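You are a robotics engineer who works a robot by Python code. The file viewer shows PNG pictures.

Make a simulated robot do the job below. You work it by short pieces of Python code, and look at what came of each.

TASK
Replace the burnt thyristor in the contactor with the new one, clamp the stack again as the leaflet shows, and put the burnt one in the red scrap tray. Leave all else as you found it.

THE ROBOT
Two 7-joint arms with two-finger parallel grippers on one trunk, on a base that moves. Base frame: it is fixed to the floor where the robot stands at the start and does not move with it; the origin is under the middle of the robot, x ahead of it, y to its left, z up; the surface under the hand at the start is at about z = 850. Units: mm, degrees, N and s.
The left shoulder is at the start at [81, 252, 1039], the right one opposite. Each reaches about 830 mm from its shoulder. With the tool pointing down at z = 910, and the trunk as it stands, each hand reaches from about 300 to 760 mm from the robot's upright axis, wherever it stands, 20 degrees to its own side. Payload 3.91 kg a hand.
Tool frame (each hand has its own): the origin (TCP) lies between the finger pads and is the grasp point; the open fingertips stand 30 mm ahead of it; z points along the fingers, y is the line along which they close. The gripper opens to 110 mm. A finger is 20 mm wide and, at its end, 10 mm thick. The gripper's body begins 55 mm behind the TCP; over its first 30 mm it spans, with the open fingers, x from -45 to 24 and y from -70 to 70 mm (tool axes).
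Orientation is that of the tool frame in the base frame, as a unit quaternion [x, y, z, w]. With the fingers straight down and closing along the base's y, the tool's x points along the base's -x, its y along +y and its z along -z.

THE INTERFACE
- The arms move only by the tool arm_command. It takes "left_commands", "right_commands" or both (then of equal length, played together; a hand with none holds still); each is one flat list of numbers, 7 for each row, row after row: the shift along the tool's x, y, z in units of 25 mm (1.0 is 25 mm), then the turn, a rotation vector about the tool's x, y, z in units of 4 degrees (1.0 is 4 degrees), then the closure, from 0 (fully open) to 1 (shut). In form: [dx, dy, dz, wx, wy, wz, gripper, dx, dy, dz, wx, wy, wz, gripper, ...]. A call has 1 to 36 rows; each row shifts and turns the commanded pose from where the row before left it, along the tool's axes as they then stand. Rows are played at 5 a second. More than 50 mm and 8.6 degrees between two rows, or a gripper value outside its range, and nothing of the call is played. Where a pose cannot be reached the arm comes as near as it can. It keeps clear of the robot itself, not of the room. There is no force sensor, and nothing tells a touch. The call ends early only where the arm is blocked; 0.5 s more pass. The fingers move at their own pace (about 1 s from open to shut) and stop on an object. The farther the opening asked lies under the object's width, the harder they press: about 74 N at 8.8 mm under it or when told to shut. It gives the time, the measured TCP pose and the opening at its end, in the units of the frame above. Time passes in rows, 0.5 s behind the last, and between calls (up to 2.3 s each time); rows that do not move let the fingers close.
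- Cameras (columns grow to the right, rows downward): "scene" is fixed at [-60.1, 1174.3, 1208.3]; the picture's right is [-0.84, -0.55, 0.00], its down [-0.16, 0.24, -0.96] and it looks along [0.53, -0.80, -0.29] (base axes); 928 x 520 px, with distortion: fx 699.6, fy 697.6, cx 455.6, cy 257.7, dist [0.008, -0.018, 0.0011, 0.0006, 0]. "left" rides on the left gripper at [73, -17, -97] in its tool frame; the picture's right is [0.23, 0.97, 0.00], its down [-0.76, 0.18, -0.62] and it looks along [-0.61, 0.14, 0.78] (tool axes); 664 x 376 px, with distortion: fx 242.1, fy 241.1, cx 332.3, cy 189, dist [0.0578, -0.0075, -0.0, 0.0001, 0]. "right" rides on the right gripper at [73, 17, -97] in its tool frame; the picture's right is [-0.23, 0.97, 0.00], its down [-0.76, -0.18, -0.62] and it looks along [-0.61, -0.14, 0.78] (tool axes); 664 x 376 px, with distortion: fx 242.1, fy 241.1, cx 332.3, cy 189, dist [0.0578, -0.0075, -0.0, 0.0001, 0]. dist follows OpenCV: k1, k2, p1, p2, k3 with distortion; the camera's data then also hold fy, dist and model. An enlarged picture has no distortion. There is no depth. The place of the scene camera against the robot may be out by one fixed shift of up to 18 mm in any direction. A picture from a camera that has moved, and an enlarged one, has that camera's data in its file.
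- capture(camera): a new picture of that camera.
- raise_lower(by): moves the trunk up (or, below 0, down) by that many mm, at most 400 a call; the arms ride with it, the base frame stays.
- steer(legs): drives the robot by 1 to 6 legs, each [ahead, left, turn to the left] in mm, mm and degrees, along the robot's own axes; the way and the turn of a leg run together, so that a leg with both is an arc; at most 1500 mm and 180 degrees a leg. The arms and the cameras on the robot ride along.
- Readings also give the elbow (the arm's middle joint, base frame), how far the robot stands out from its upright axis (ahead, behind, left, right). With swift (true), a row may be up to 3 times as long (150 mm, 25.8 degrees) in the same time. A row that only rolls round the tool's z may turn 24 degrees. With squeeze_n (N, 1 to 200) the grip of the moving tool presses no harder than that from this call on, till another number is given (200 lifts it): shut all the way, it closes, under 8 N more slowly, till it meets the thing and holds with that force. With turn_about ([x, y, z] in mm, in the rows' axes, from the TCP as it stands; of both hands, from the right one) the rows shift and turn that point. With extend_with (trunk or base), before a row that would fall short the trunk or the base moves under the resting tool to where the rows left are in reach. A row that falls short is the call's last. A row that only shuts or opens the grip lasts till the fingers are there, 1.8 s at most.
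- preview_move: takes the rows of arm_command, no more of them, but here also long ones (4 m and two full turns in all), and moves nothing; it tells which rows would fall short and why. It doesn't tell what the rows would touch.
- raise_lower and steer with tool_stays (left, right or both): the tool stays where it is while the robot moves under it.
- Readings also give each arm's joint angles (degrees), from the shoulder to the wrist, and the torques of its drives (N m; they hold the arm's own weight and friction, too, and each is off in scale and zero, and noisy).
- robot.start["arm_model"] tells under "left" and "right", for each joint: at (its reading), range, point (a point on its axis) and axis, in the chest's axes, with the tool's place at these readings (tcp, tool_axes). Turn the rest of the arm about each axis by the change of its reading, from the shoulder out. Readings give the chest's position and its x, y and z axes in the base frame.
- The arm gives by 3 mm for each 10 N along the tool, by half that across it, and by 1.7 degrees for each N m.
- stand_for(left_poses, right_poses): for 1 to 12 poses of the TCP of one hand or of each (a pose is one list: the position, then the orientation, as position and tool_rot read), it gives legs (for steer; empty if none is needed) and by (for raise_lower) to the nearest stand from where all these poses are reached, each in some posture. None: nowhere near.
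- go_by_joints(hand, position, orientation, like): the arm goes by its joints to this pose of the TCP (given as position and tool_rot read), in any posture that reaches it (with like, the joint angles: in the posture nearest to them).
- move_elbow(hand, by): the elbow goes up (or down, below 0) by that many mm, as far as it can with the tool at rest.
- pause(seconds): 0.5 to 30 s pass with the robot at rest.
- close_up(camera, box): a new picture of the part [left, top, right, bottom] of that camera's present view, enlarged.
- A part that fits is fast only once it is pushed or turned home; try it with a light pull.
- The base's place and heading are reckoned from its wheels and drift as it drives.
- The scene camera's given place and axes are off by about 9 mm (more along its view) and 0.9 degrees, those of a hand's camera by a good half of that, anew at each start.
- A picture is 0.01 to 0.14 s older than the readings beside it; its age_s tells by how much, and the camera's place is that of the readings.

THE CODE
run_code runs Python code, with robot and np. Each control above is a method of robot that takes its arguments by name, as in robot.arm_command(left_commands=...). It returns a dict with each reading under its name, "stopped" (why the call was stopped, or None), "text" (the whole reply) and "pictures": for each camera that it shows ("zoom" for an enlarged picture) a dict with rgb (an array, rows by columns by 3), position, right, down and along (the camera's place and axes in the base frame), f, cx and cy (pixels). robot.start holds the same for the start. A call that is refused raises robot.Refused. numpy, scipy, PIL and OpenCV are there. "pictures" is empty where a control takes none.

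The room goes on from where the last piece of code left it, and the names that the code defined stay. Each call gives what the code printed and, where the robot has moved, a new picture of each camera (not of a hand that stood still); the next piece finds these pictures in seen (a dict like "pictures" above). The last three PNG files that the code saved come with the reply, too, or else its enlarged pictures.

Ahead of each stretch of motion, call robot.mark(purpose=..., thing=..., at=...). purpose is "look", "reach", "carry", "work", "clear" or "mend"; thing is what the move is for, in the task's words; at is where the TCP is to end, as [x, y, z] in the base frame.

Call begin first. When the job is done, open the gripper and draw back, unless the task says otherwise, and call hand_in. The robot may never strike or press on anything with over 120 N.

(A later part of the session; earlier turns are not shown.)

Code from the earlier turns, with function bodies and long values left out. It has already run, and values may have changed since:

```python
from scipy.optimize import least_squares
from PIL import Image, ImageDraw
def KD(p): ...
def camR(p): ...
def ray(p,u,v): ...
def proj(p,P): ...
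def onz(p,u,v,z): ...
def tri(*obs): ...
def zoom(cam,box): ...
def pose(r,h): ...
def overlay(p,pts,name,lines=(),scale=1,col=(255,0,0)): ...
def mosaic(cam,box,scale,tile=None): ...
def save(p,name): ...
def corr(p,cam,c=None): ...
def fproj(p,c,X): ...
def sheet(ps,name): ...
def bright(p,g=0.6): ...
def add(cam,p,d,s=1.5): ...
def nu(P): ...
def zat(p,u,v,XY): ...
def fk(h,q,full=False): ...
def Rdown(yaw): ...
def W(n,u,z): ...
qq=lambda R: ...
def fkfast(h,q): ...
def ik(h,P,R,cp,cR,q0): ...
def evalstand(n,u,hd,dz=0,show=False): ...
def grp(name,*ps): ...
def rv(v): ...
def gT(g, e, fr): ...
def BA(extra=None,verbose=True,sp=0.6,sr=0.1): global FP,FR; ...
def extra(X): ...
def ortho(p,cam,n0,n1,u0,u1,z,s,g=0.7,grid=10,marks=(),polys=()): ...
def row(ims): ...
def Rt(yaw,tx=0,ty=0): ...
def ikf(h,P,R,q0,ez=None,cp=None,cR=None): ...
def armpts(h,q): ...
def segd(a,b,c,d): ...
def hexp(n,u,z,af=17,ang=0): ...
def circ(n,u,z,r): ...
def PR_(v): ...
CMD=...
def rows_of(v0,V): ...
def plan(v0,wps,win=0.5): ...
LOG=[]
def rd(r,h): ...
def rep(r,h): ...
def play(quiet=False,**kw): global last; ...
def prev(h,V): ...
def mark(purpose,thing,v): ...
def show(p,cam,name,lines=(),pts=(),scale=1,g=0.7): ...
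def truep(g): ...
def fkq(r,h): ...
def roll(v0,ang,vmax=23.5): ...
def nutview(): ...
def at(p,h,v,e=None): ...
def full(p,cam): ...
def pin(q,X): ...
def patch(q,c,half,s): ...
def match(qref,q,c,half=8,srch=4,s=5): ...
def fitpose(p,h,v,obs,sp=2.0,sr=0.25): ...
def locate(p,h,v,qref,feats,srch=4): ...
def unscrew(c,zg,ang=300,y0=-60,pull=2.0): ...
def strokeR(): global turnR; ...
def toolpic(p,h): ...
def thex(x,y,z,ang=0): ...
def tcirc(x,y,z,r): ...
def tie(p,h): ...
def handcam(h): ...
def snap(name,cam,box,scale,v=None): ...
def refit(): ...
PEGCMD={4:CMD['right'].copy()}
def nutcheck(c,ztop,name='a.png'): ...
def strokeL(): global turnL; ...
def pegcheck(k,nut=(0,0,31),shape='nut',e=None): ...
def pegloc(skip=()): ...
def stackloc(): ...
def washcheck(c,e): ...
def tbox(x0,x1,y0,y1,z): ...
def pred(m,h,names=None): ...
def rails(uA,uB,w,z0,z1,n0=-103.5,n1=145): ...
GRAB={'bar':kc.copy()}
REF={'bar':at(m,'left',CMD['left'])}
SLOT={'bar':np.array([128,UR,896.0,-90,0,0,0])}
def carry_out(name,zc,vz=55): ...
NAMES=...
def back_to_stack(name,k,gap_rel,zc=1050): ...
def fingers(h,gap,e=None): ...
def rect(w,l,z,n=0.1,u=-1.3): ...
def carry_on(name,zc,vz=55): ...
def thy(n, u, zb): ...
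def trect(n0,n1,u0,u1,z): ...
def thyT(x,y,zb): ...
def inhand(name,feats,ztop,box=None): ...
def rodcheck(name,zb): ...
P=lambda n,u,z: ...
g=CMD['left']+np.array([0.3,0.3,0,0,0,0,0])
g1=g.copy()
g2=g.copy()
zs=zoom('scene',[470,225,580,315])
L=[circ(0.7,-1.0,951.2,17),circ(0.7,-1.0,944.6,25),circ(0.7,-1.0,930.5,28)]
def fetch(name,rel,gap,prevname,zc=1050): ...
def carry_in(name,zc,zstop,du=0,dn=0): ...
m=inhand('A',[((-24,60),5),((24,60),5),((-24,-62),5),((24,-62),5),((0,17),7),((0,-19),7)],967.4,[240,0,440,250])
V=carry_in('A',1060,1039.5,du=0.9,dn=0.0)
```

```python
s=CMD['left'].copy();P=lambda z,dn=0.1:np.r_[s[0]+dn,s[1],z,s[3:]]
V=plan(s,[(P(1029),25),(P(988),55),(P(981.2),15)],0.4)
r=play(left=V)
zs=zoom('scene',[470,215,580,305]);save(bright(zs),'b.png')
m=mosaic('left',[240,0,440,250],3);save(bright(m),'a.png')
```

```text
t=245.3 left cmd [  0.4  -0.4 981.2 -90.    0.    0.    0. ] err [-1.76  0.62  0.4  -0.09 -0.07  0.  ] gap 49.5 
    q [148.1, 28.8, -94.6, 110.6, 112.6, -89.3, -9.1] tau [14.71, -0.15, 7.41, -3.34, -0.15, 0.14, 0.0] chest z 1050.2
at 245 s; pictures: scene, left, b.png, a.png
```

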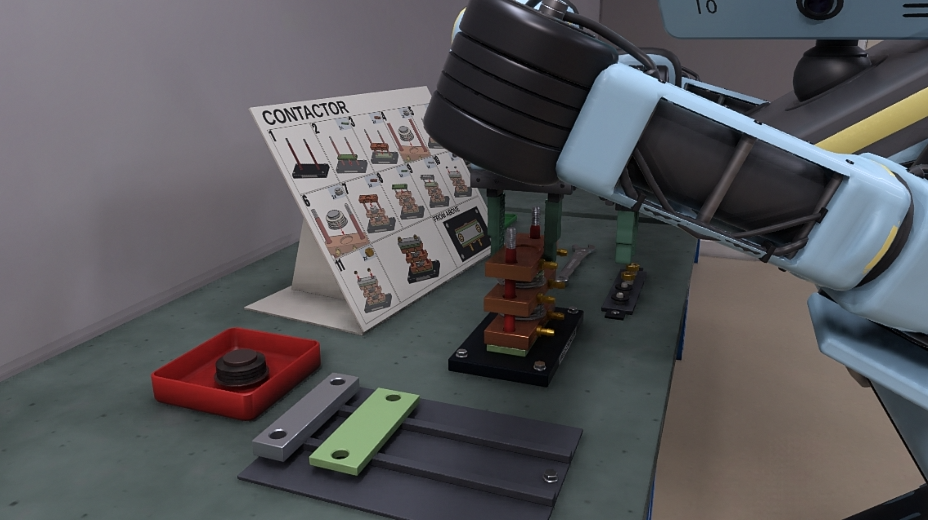

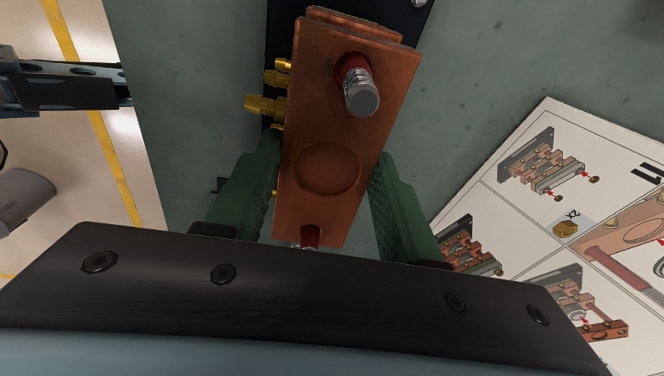

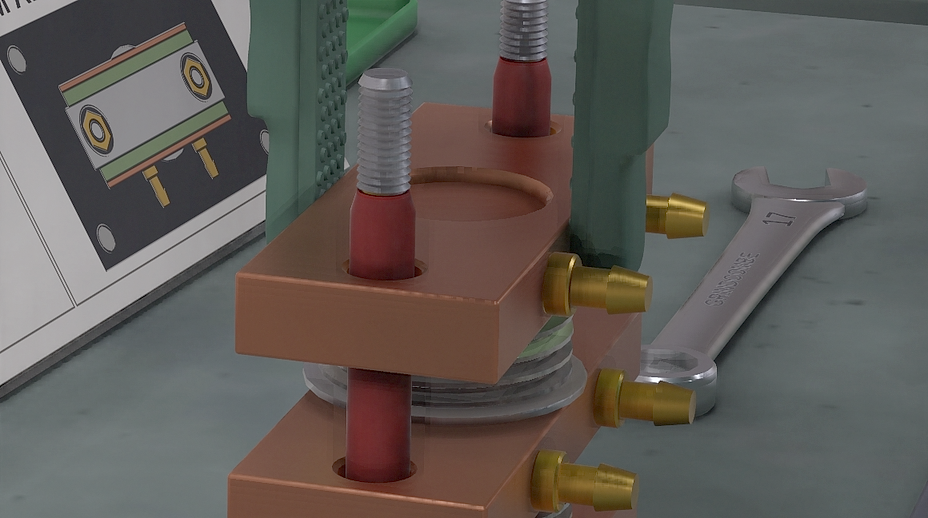

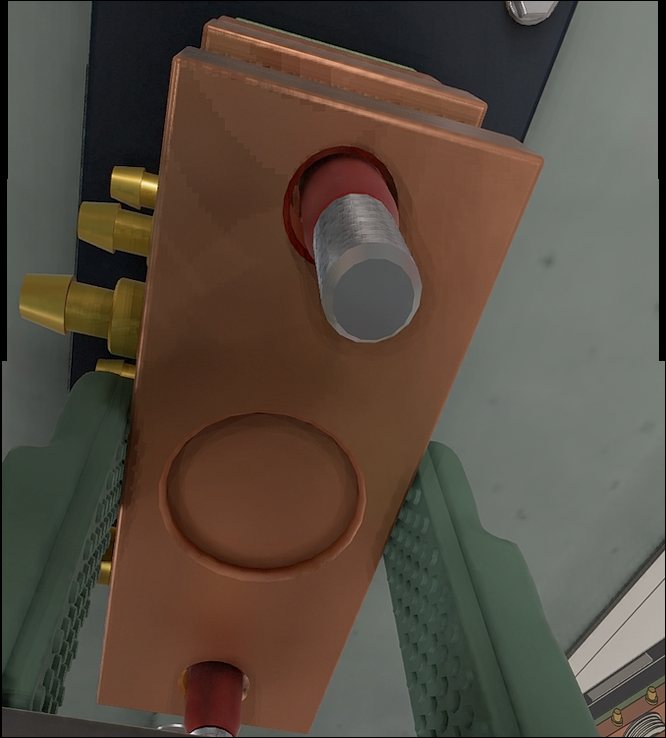

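```python
r=fetch('green',64,55,'A',1055)
m=inhand('green',[((-21,60),4),((21,60),4),((-21,-62),4),((21,-62),4)],973.6,[240,0,440,250])
row([Image.fromarray(bright(REF['green'])['rgb']),Image.fromarray(bright(m)['rgb'])]).save('a.png')
```

```text
t=250.6 left cmd [ 69.  248.5 892.6 -90.    0.    0.    0. ] err [-0.85  0.23 -1.1  -0.16  0.02 -0.23] gap 42.8 
    q [136.6, 61.1, -99.2, 105.6, 96.7, -90.2, -46.0] tau [12.77, -1.81, 7.52, -1.32, -0.02, 0.03, 0.01] chest z 1051.0
[((-21, 60), array([ 2.35, -2.02]), 0.43), ((21, 60), array([ 0.71, -2.57]), 0.61), ((-21, -62), array([-0.19, -2.59]), 0.95), ((21, -62), array([ 0.03, -2.47]), 0.91)]
at 251 s; pictures: scene, left, a.png
```

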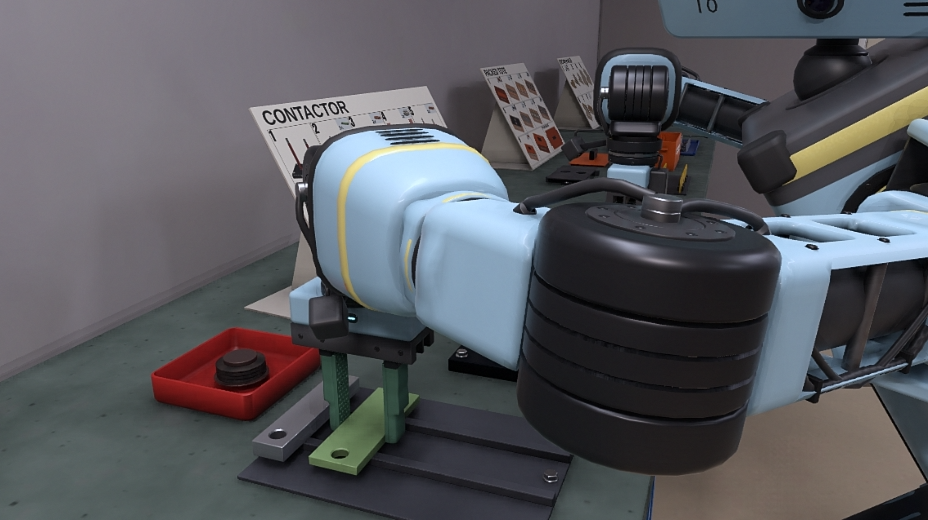

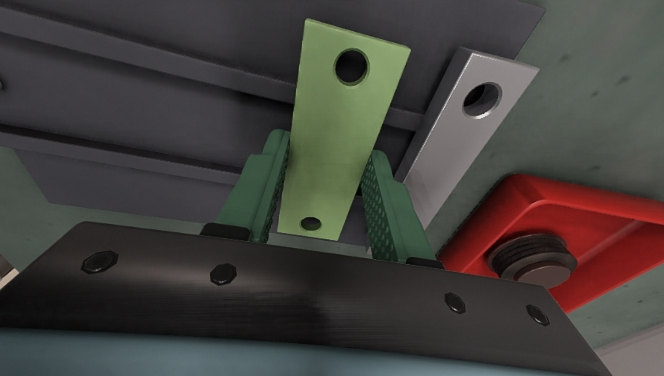

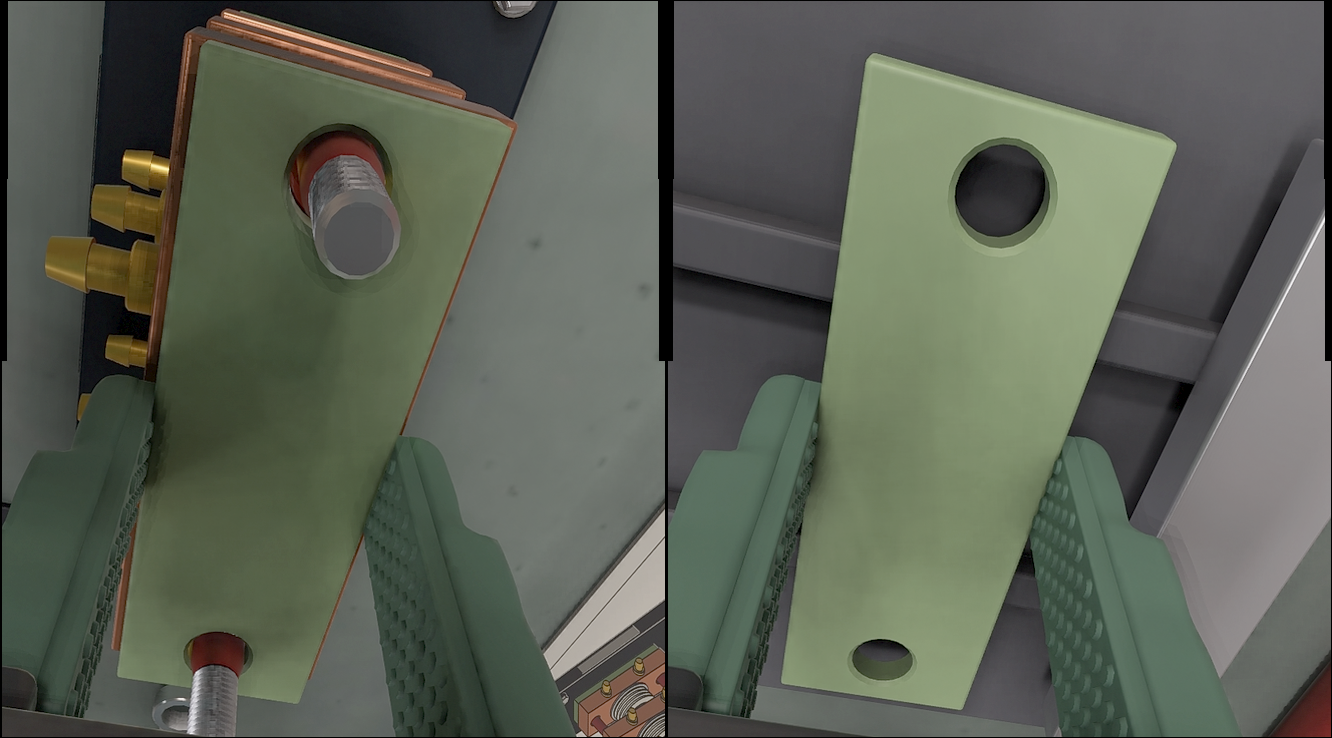

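```python
def holes(p,a,b):
    q=toolpic(p,'left');f=lambda x:np.r_[pin(q,np.array([x[0]+50.1,x[1]+50*x[3],x[2]]))-a,pin(q,np.array([x[0]-50.1,x[1]-50*x[3],x[2]]))-b]
    return least_squares(f,[0,0,25,0]).x
h0=holes(REF['green'],(340,180),(218,655));h1=holes(m,(336,196),(216,661));print(h0,h1)
V=carry_in('green',1056,1038.5,du=float(np.clip(h0[0]-h1[0],0,3))-0.5)
r=play(left=V);rodcheck('green',967.4)
```

```text
[ 0.56 -0.21 22.3  -0.01] [-1.62 -0.22 22.42 -0.01]
t=254.5 left cmd [   0.3     0.37 1038.5   -90.      0.      0.      0.  ] err [-1.6   0.14 -0.8  -0.02 -0.16 -0.07] gap 42.8 
    q [152.0, 28.0, -90.8, 106.0, 117.7, -95.0, -10.9] tau [13.96, 0.15, 7.06, -3.68, -0.04, 0.14, 0.0] chest z 1051.9
at 255 s; pictures: scene, left, a.png, b.png
```

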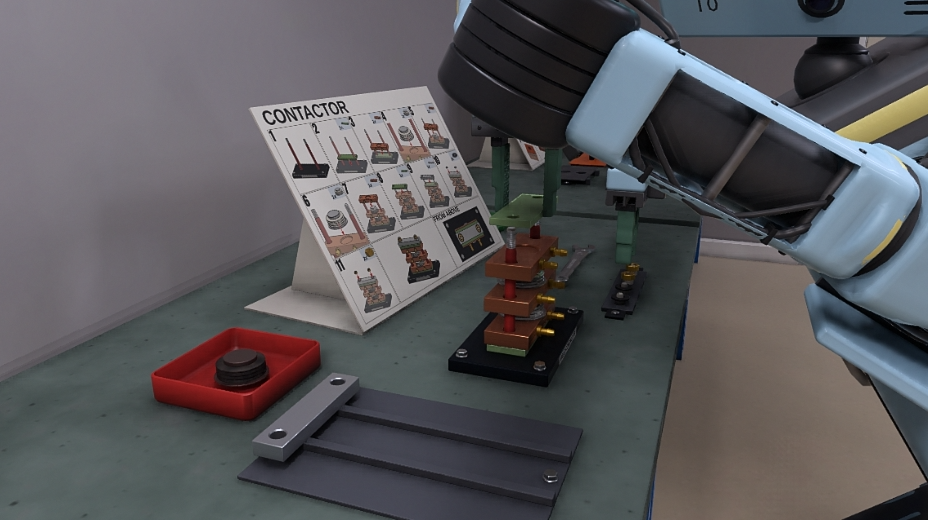

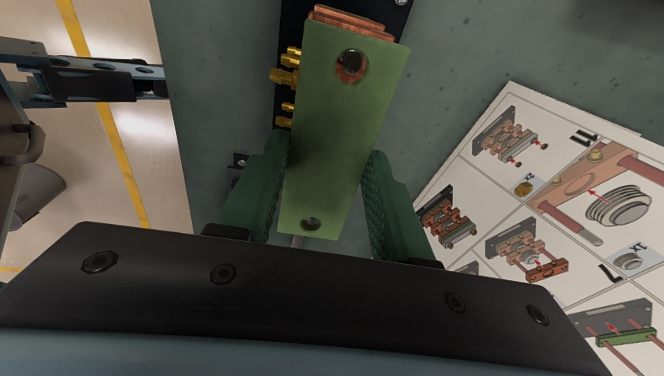

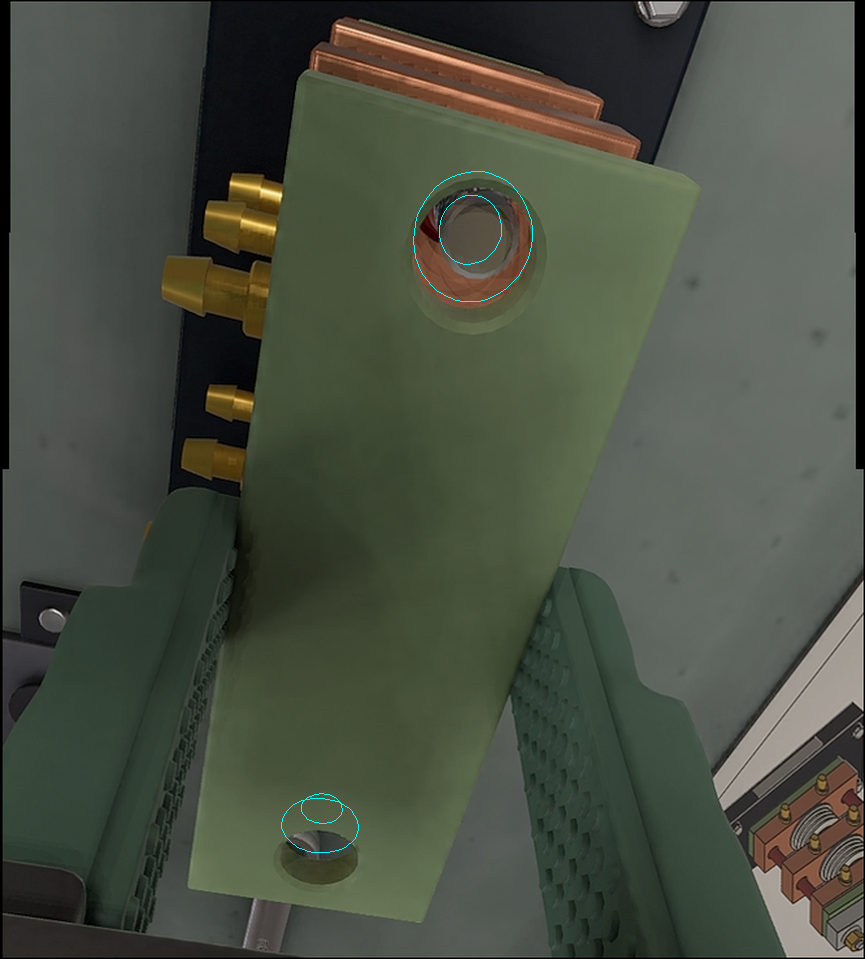

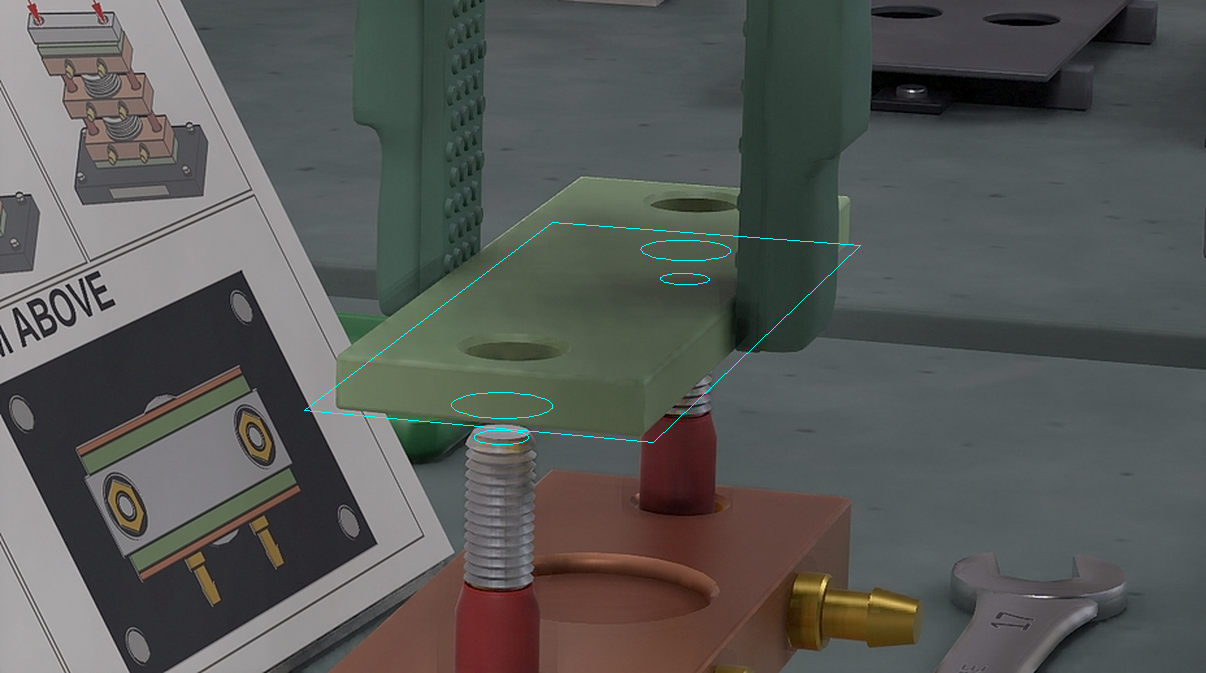

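```python
s=CMD['left'].copy();P=lambda z,dn=1.0:np.r_[s[0]+dn,s[1]+0.3,z,s[3:]]
V=plan(s,[(P(1034),15),(P(1004,0.8),50),(P(997.2,0.6),15)],0.4)
r=play(left=V)
zs=zoom('scene',[470,200,580,290]);show(zs,'scene','b.png',[rect(50,124,967.2),rect(44,124,973.3)],scale=1.5)
m=mosaic('left',[240,0,440,250],3);save(bright(m),'a.png')
```

```text
t=256.6 left cmd [  0.9    0.67 997.2  -90.     0.     0.     0.  ] err [-1.01  0.6  -0.1  -0.18 -0.14 -0.07] gap 42.8 
    q [149.5, 28.7, -93.6, 109.4, 114.2, -90.9, -9.8] tau [13.69, 0.01, 6.69, -2.91, -0.01, 0.05, -0.04] chest z 1049.0
at 257 s; pictures: scene, left, b.png, a.png
```

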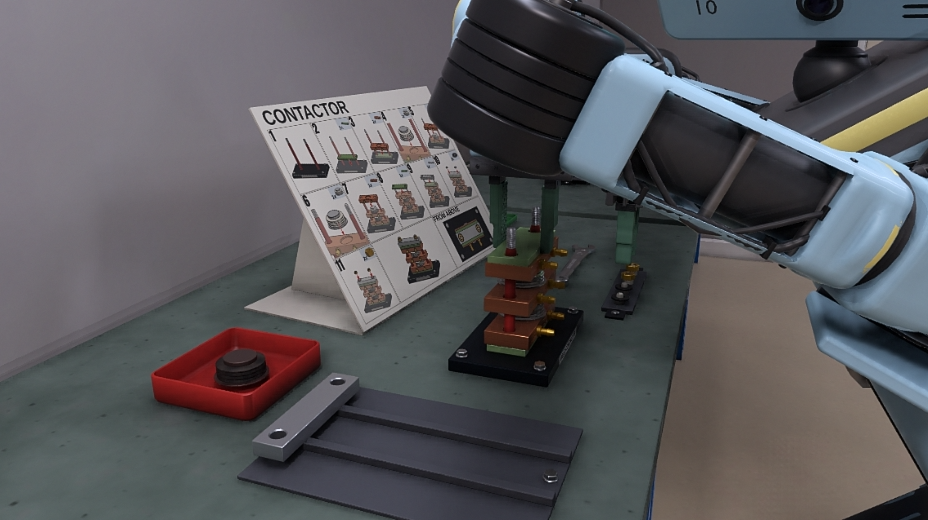

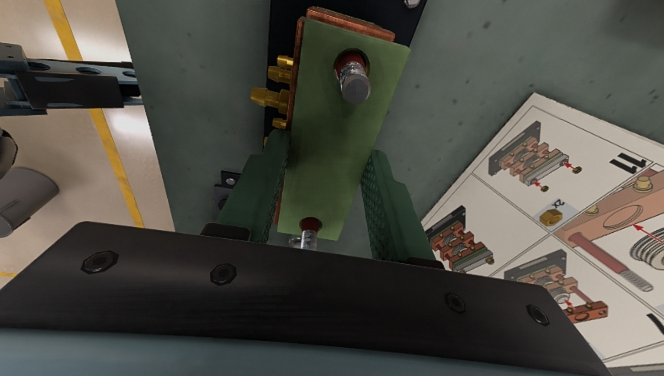

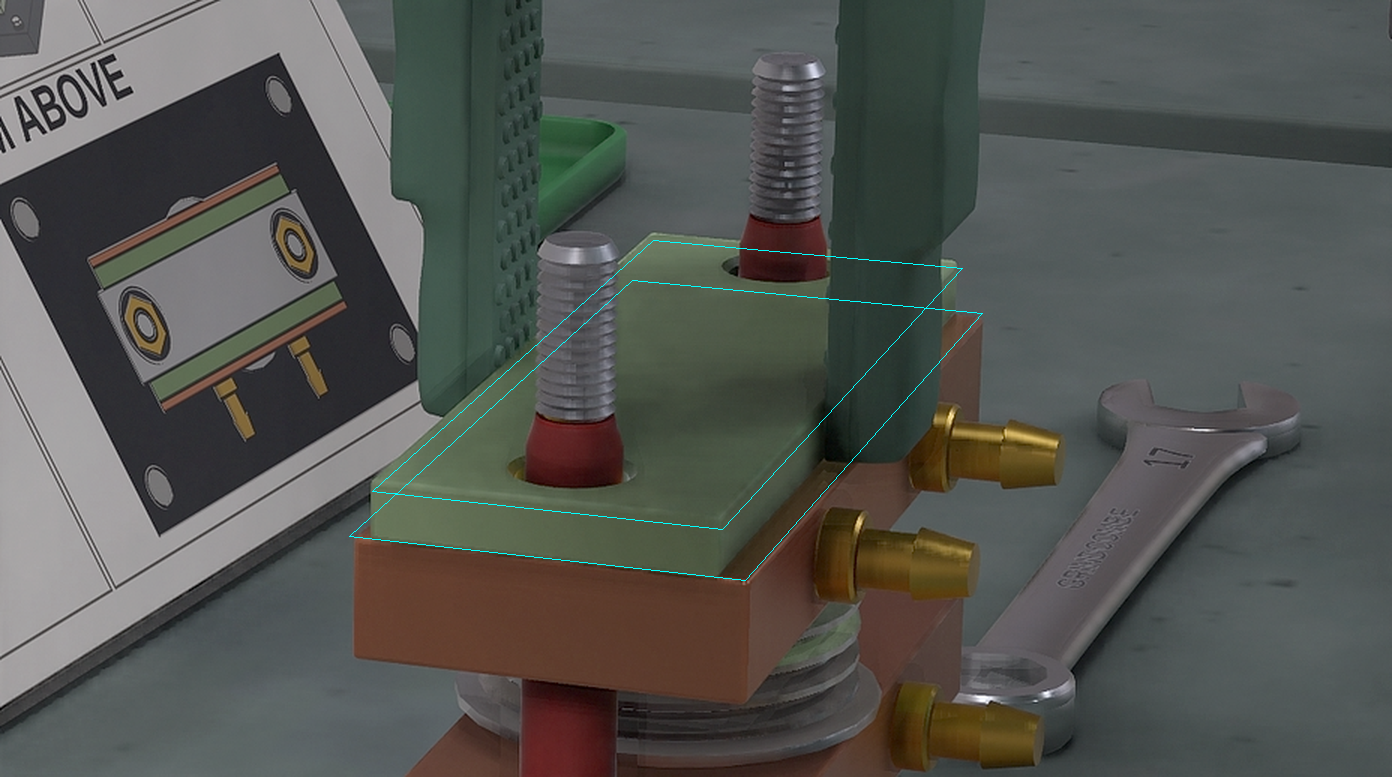

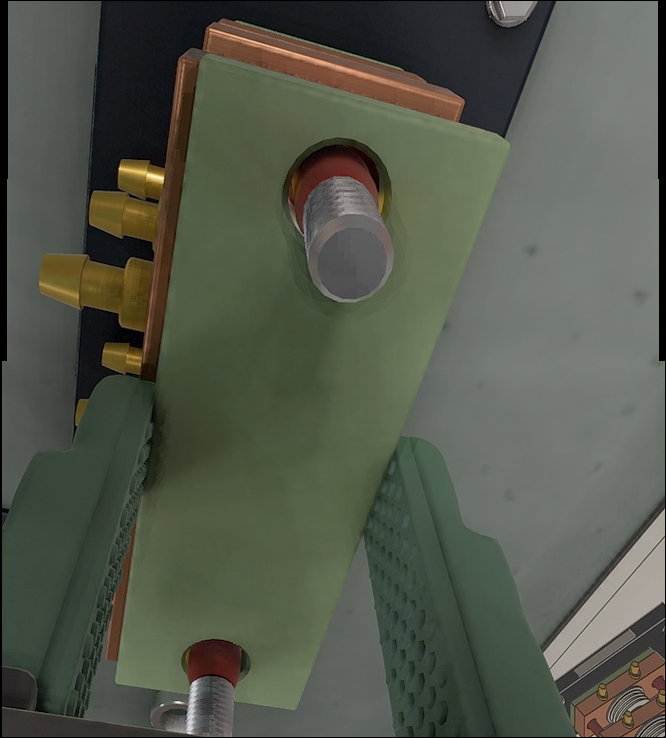

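```python
r=fetch('bar',56,44,'green',1052)
m=inhand('bar',[((-14,63),4),((14,63),4),((-14,-65),4),((14,-65),4)],988.5,[240,0,440,250])
row([Image.fromarray(bright(REF['bar'])['rgb']),Image.fromarray(bright(m)['rgb'])]).save('a.png')
```

```text
t=261.7 left cmd [128.  248.5 896.  -90.    0.    0.    0. ] err [-0.84  1.02 -0.9   0.32 -0.03 -0.23] gap 29.7 
    q [136.2, 52.6, -100.1, 90.8, 97.4, -89.9, -52.6] tau [16.28, -1.61, 8.68, -1.44, -0.11, 0.15, 0.04] chest z 1048.8
[((14, 63), array([-0.61, -0.02]), 0.66), ((-14, -65), array([0.11, 0.77]), 0.83), ((14, -65), array([0.05, 0.92]), 0.86)]
at 262 s; pictures: scene, left, a.png
```

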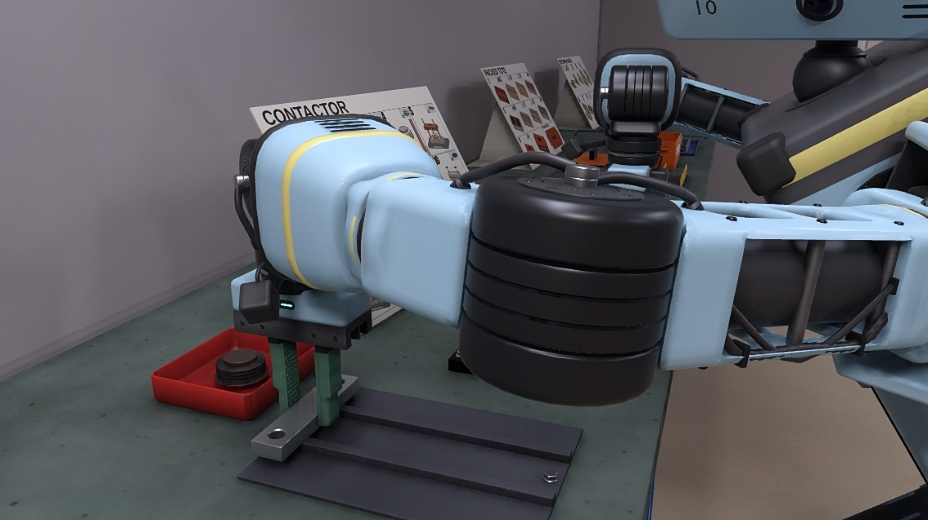

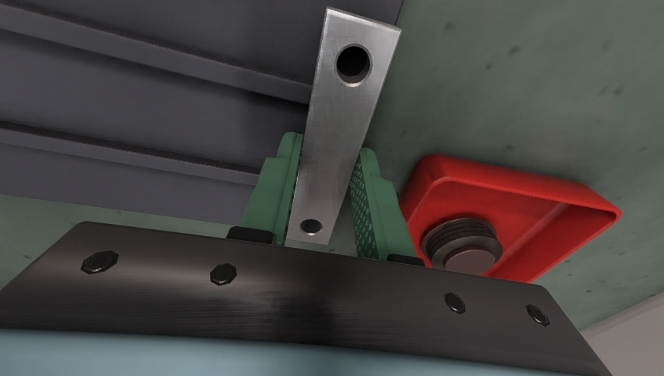

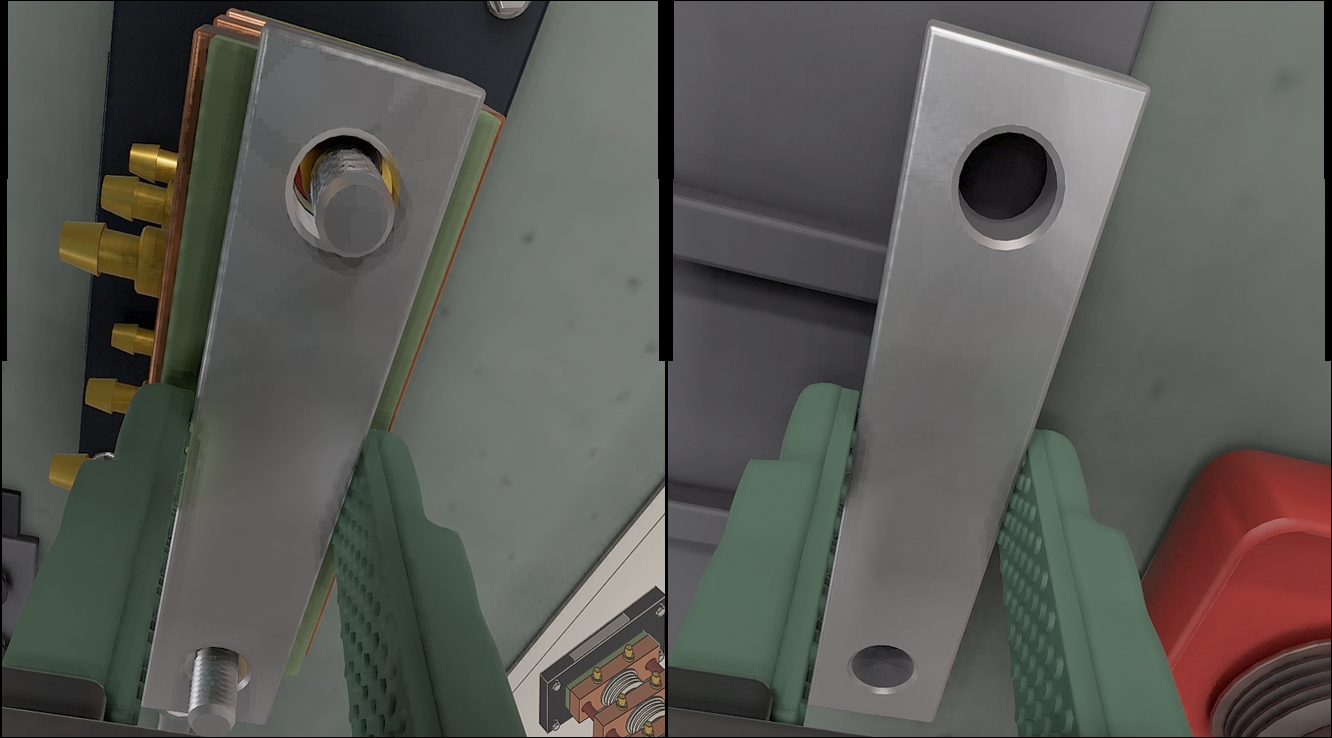

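```python
V=carry_in('bar',1060,1041.5,du=-0.5,dn=0.3)
r=play(left=V);rodcheck('bar',973.6)
```

```text
t=265.8 left cmd [   0.6   -1.8 1041.5  -90.     0.     0.     0. ] err [-0.37 -0.07  0.7   0.25  0.05 -0.23] gap 29.7 
    q [152.8, 27.3, -91.0, 104.9, 118.3, -95.2, -11.4] tau [15.08, 0.52, 8.01, -4.32, -0.03, 0.1, 0.0] chest z 1050.8
at 266 s; pictures: scene, left, a.png, b.png
```

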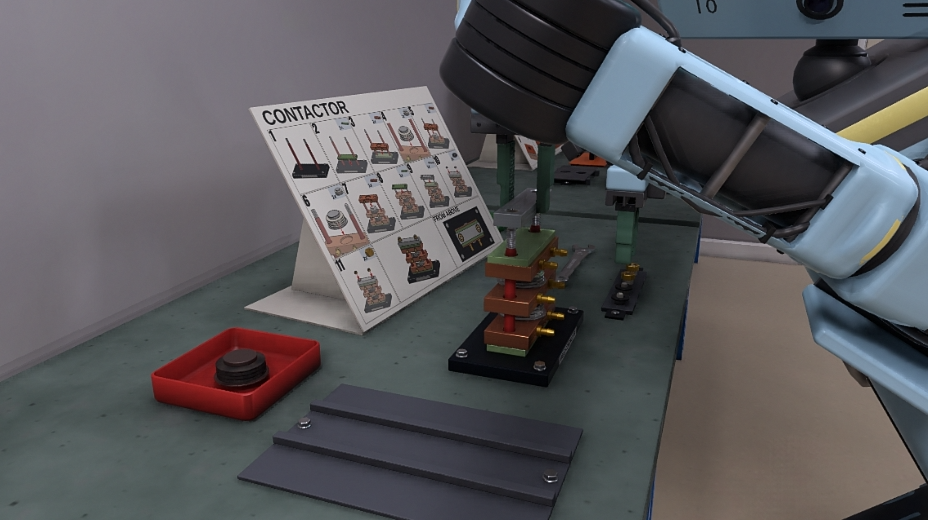

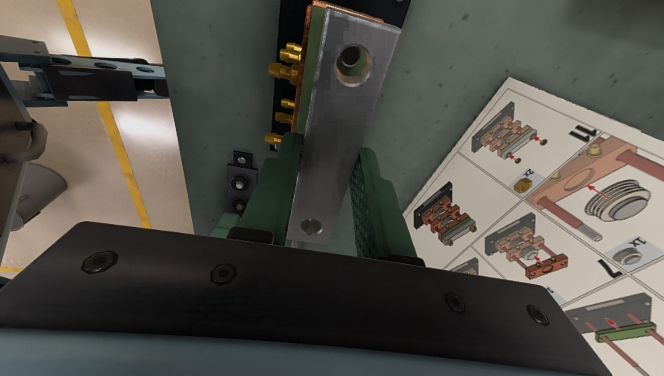

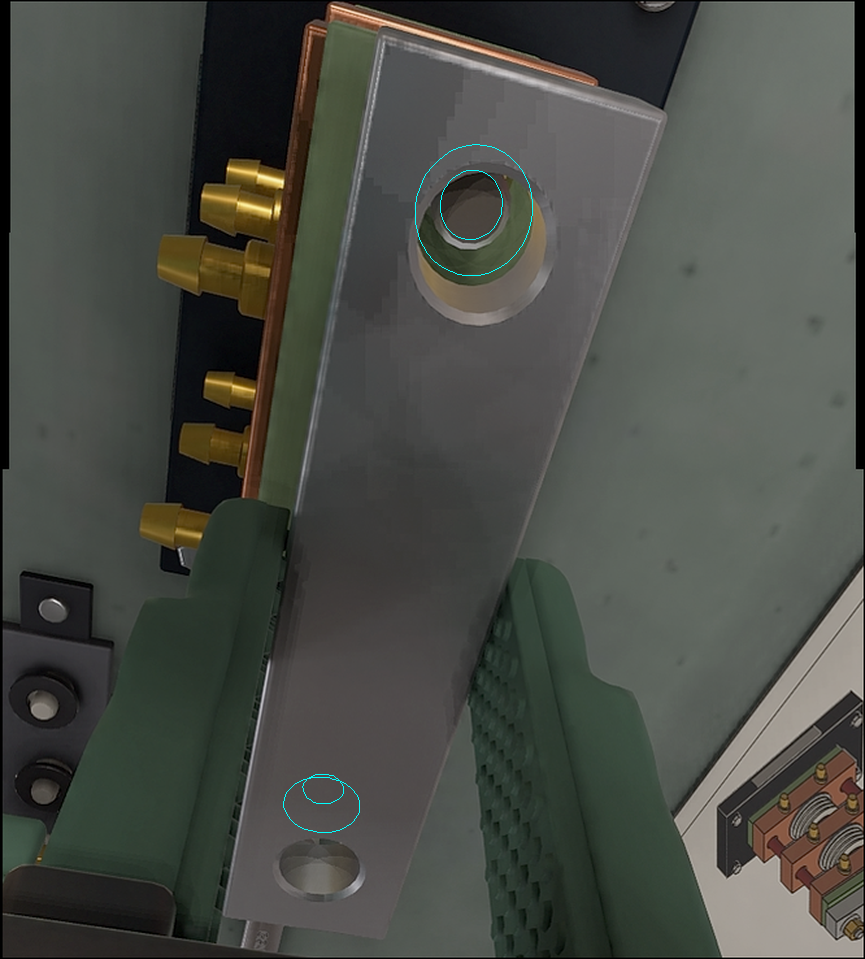

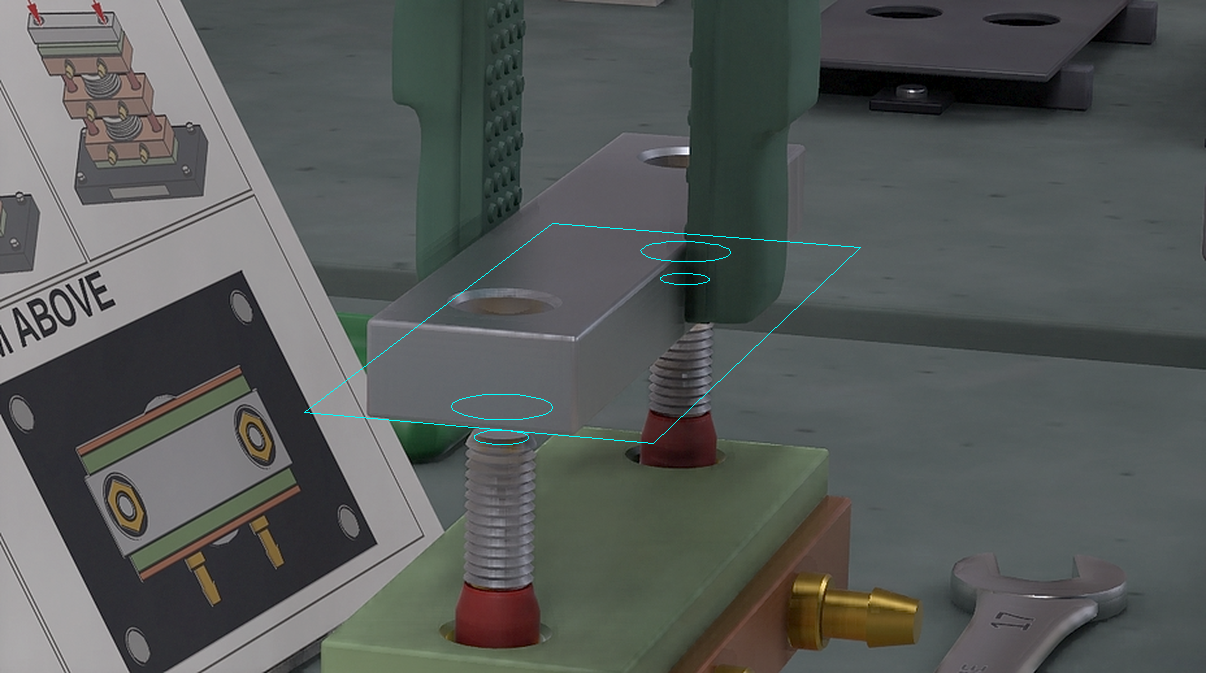

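```python
s=CMD['left'].copy();P=lambda z,dn=0.0:np.r_[s[0]+dn,s[1]+0.4,z,s[3:]]
V=plan(s,[(P(1034,0.2),20),(P(1013),45),(P(1006.5,-0.2),15)],0.4)
r=play(left=V)
save(bright(zoom('scene',[470,190,580,280])),'b.png')
m=mosaic('left',[240,0,440,250],3);save(bright(m),'a.png')
```

```text
t=267.9 left cmd [   0.4   -1.4 1006.5  -90.     0.     0.     0. ] err [-0.01  0.73  1.    0.07 -0.09 -0.23] gap 29.7 
    q [150.1, 28.2, -93.2, 108.5, 115.0, -91.6, -10.2] tau [13.98, 0.55, 7.15, -3.59, -0.01, -0.07, -0.02] chest z 1052.7
at 268 s; pictures: scene, left, b.png, a.png
```

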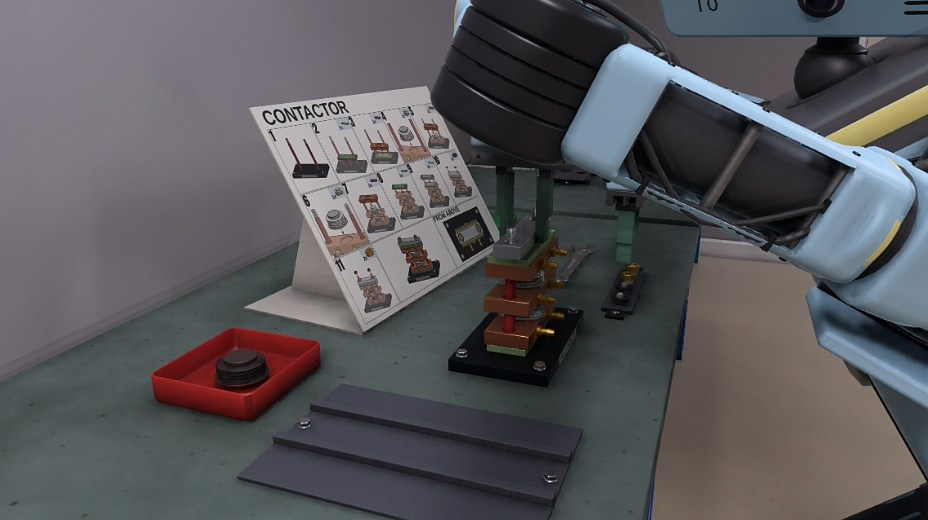

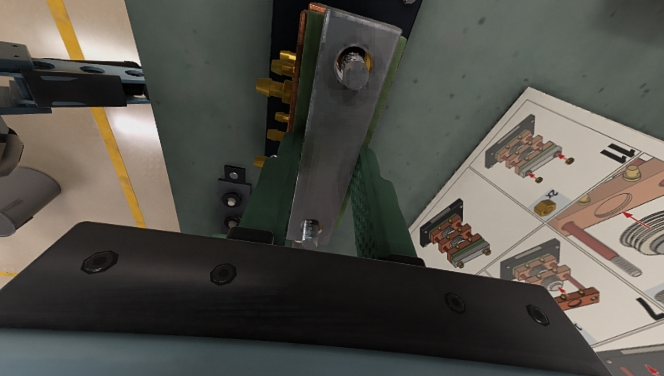

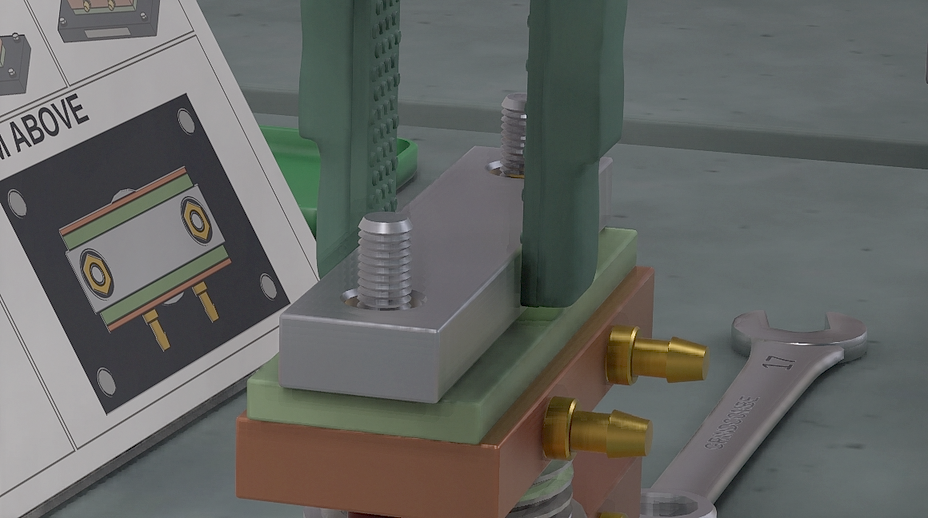

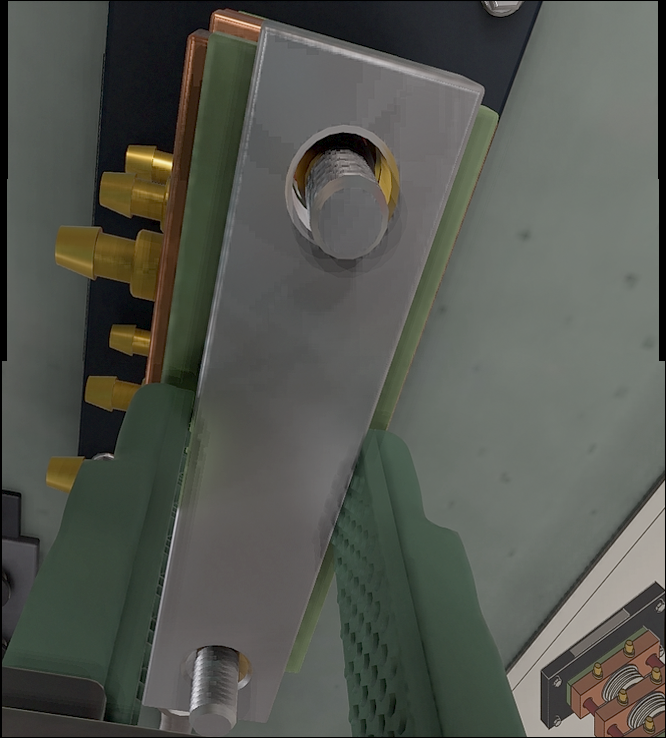

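```python
v=CMD['left'].copy();v[6]=46;w=np.array([125,255,1140,-90,0,-12,80]);mark('clear','steel bar',w)
V=np.vstack([v,plan(v,[(np.r_[v[:2],1060,v[3:]],110),(w,190)])]);prev('left',V)
r=play(left=V)
print(nu(np.array(r['left_elbow'])))
k=PEGCMD[2].copy();k[6]=32;k[2]=892.4;mark('reach','right washer',k)
r=play(right=plan(CMD['right'],[(np.r_[k[:2],900,k[3:]],70),(k,30)],0.4))
zh,zs=pegcheck(2,(0,0,26.7),'washer',e=np.array([0,0,-0.5,0,0,0]))
```

```text
every row is in reach
t=272.0 left cmd [ 125.  255. 1140.  -90.    0.  -12.   80.] err [ 0.08 -0.93 -1.   -0.06  0.12 -0.27] gap 79.4 
    q [154.0, 43.6, -89.4, 64.1, 113.5, -113.6, -61.2] tau [14.9, -3.73, 6.17, -1.32, 0.16, 0.28, 0.0] chest z 1049.0
[-130.15  373.24 1171.  ]
t=273.5 right cmd [ -88.7 -199.8  892.4  180.     0.     0.    32. ] err [-0.16  0.64 -0.3  -0.01 -0.11 -0.08] gap 32.2 
    q [131.2, 35.7, -88.1, 134.5, 98.7, -90.2, -81.1] tau [11.28, -0.61, 8.86, -3.09, -0.06, 0.01, -0.13] chest z 1049.0
at 274 s; pictures: scene, right, left, a.png
```

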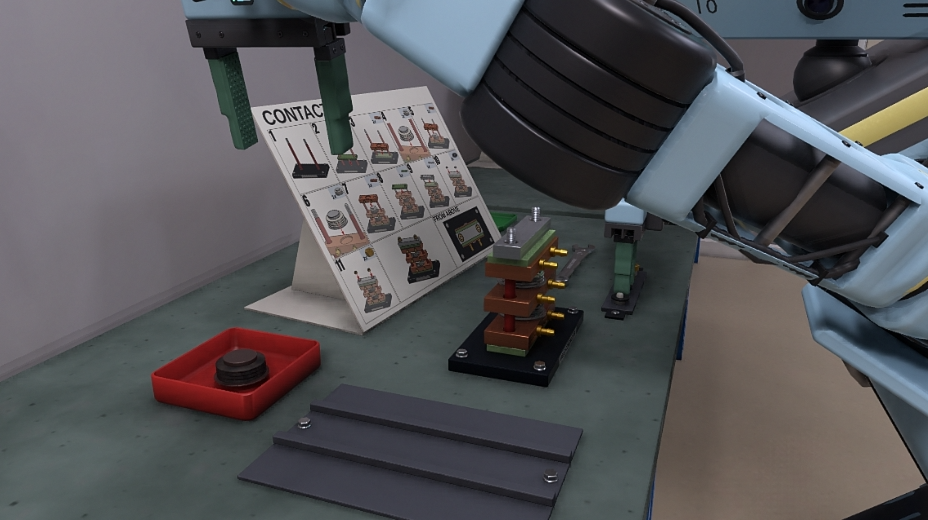

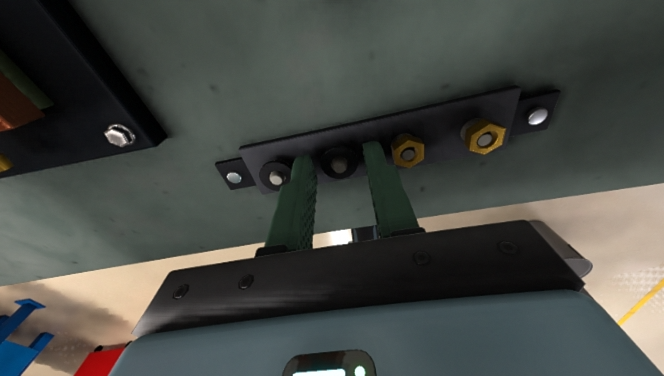

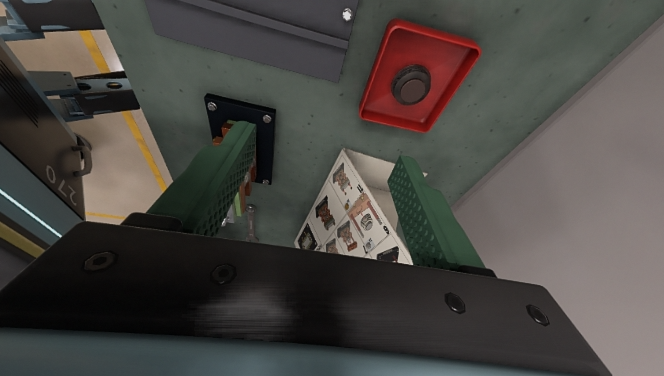

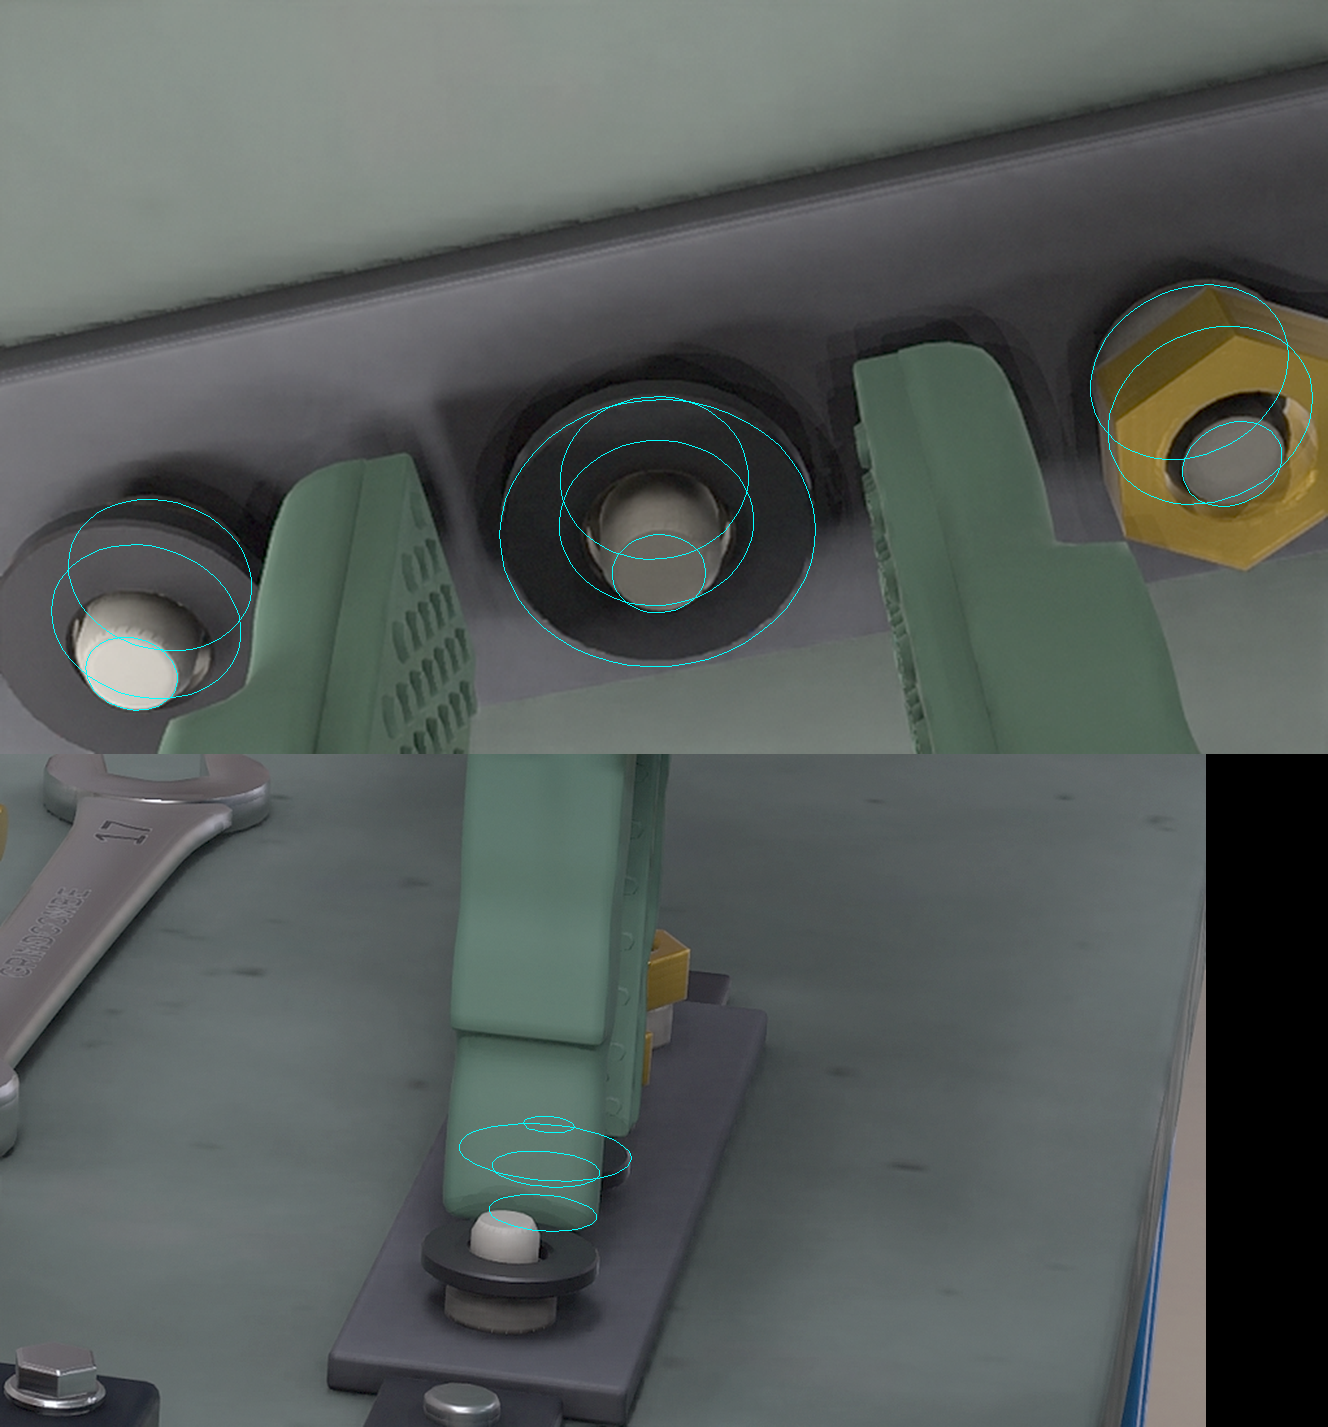

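```python
zh,zs=pegcheck(2,nut=(0,0,27.5),shape='washer')
for l in LOG[-6:]:print(l[0],np.round(l[1],1),l[4])
```

```text
left [  0.9   0.7 997.2 -90.    0.    0.   56. ] 56.0
left [128.  248.5 896.  -90.    0.    0.    0. ] 29.7
left [   0.6   -1.8 1041.5  -90.     0.     0.     0. ] 29.7
left [   0.4   -1.4 1006.5  -90.     0.     0.     0. ] 29.7
left [ 125.  255. 1140.  -90.    0.  -12.   80.] 79.4
right [ -88.7 -199.8  892.4  180.     0.     0.    32. ] 32.2
at 274 s; pictures: a.png
```

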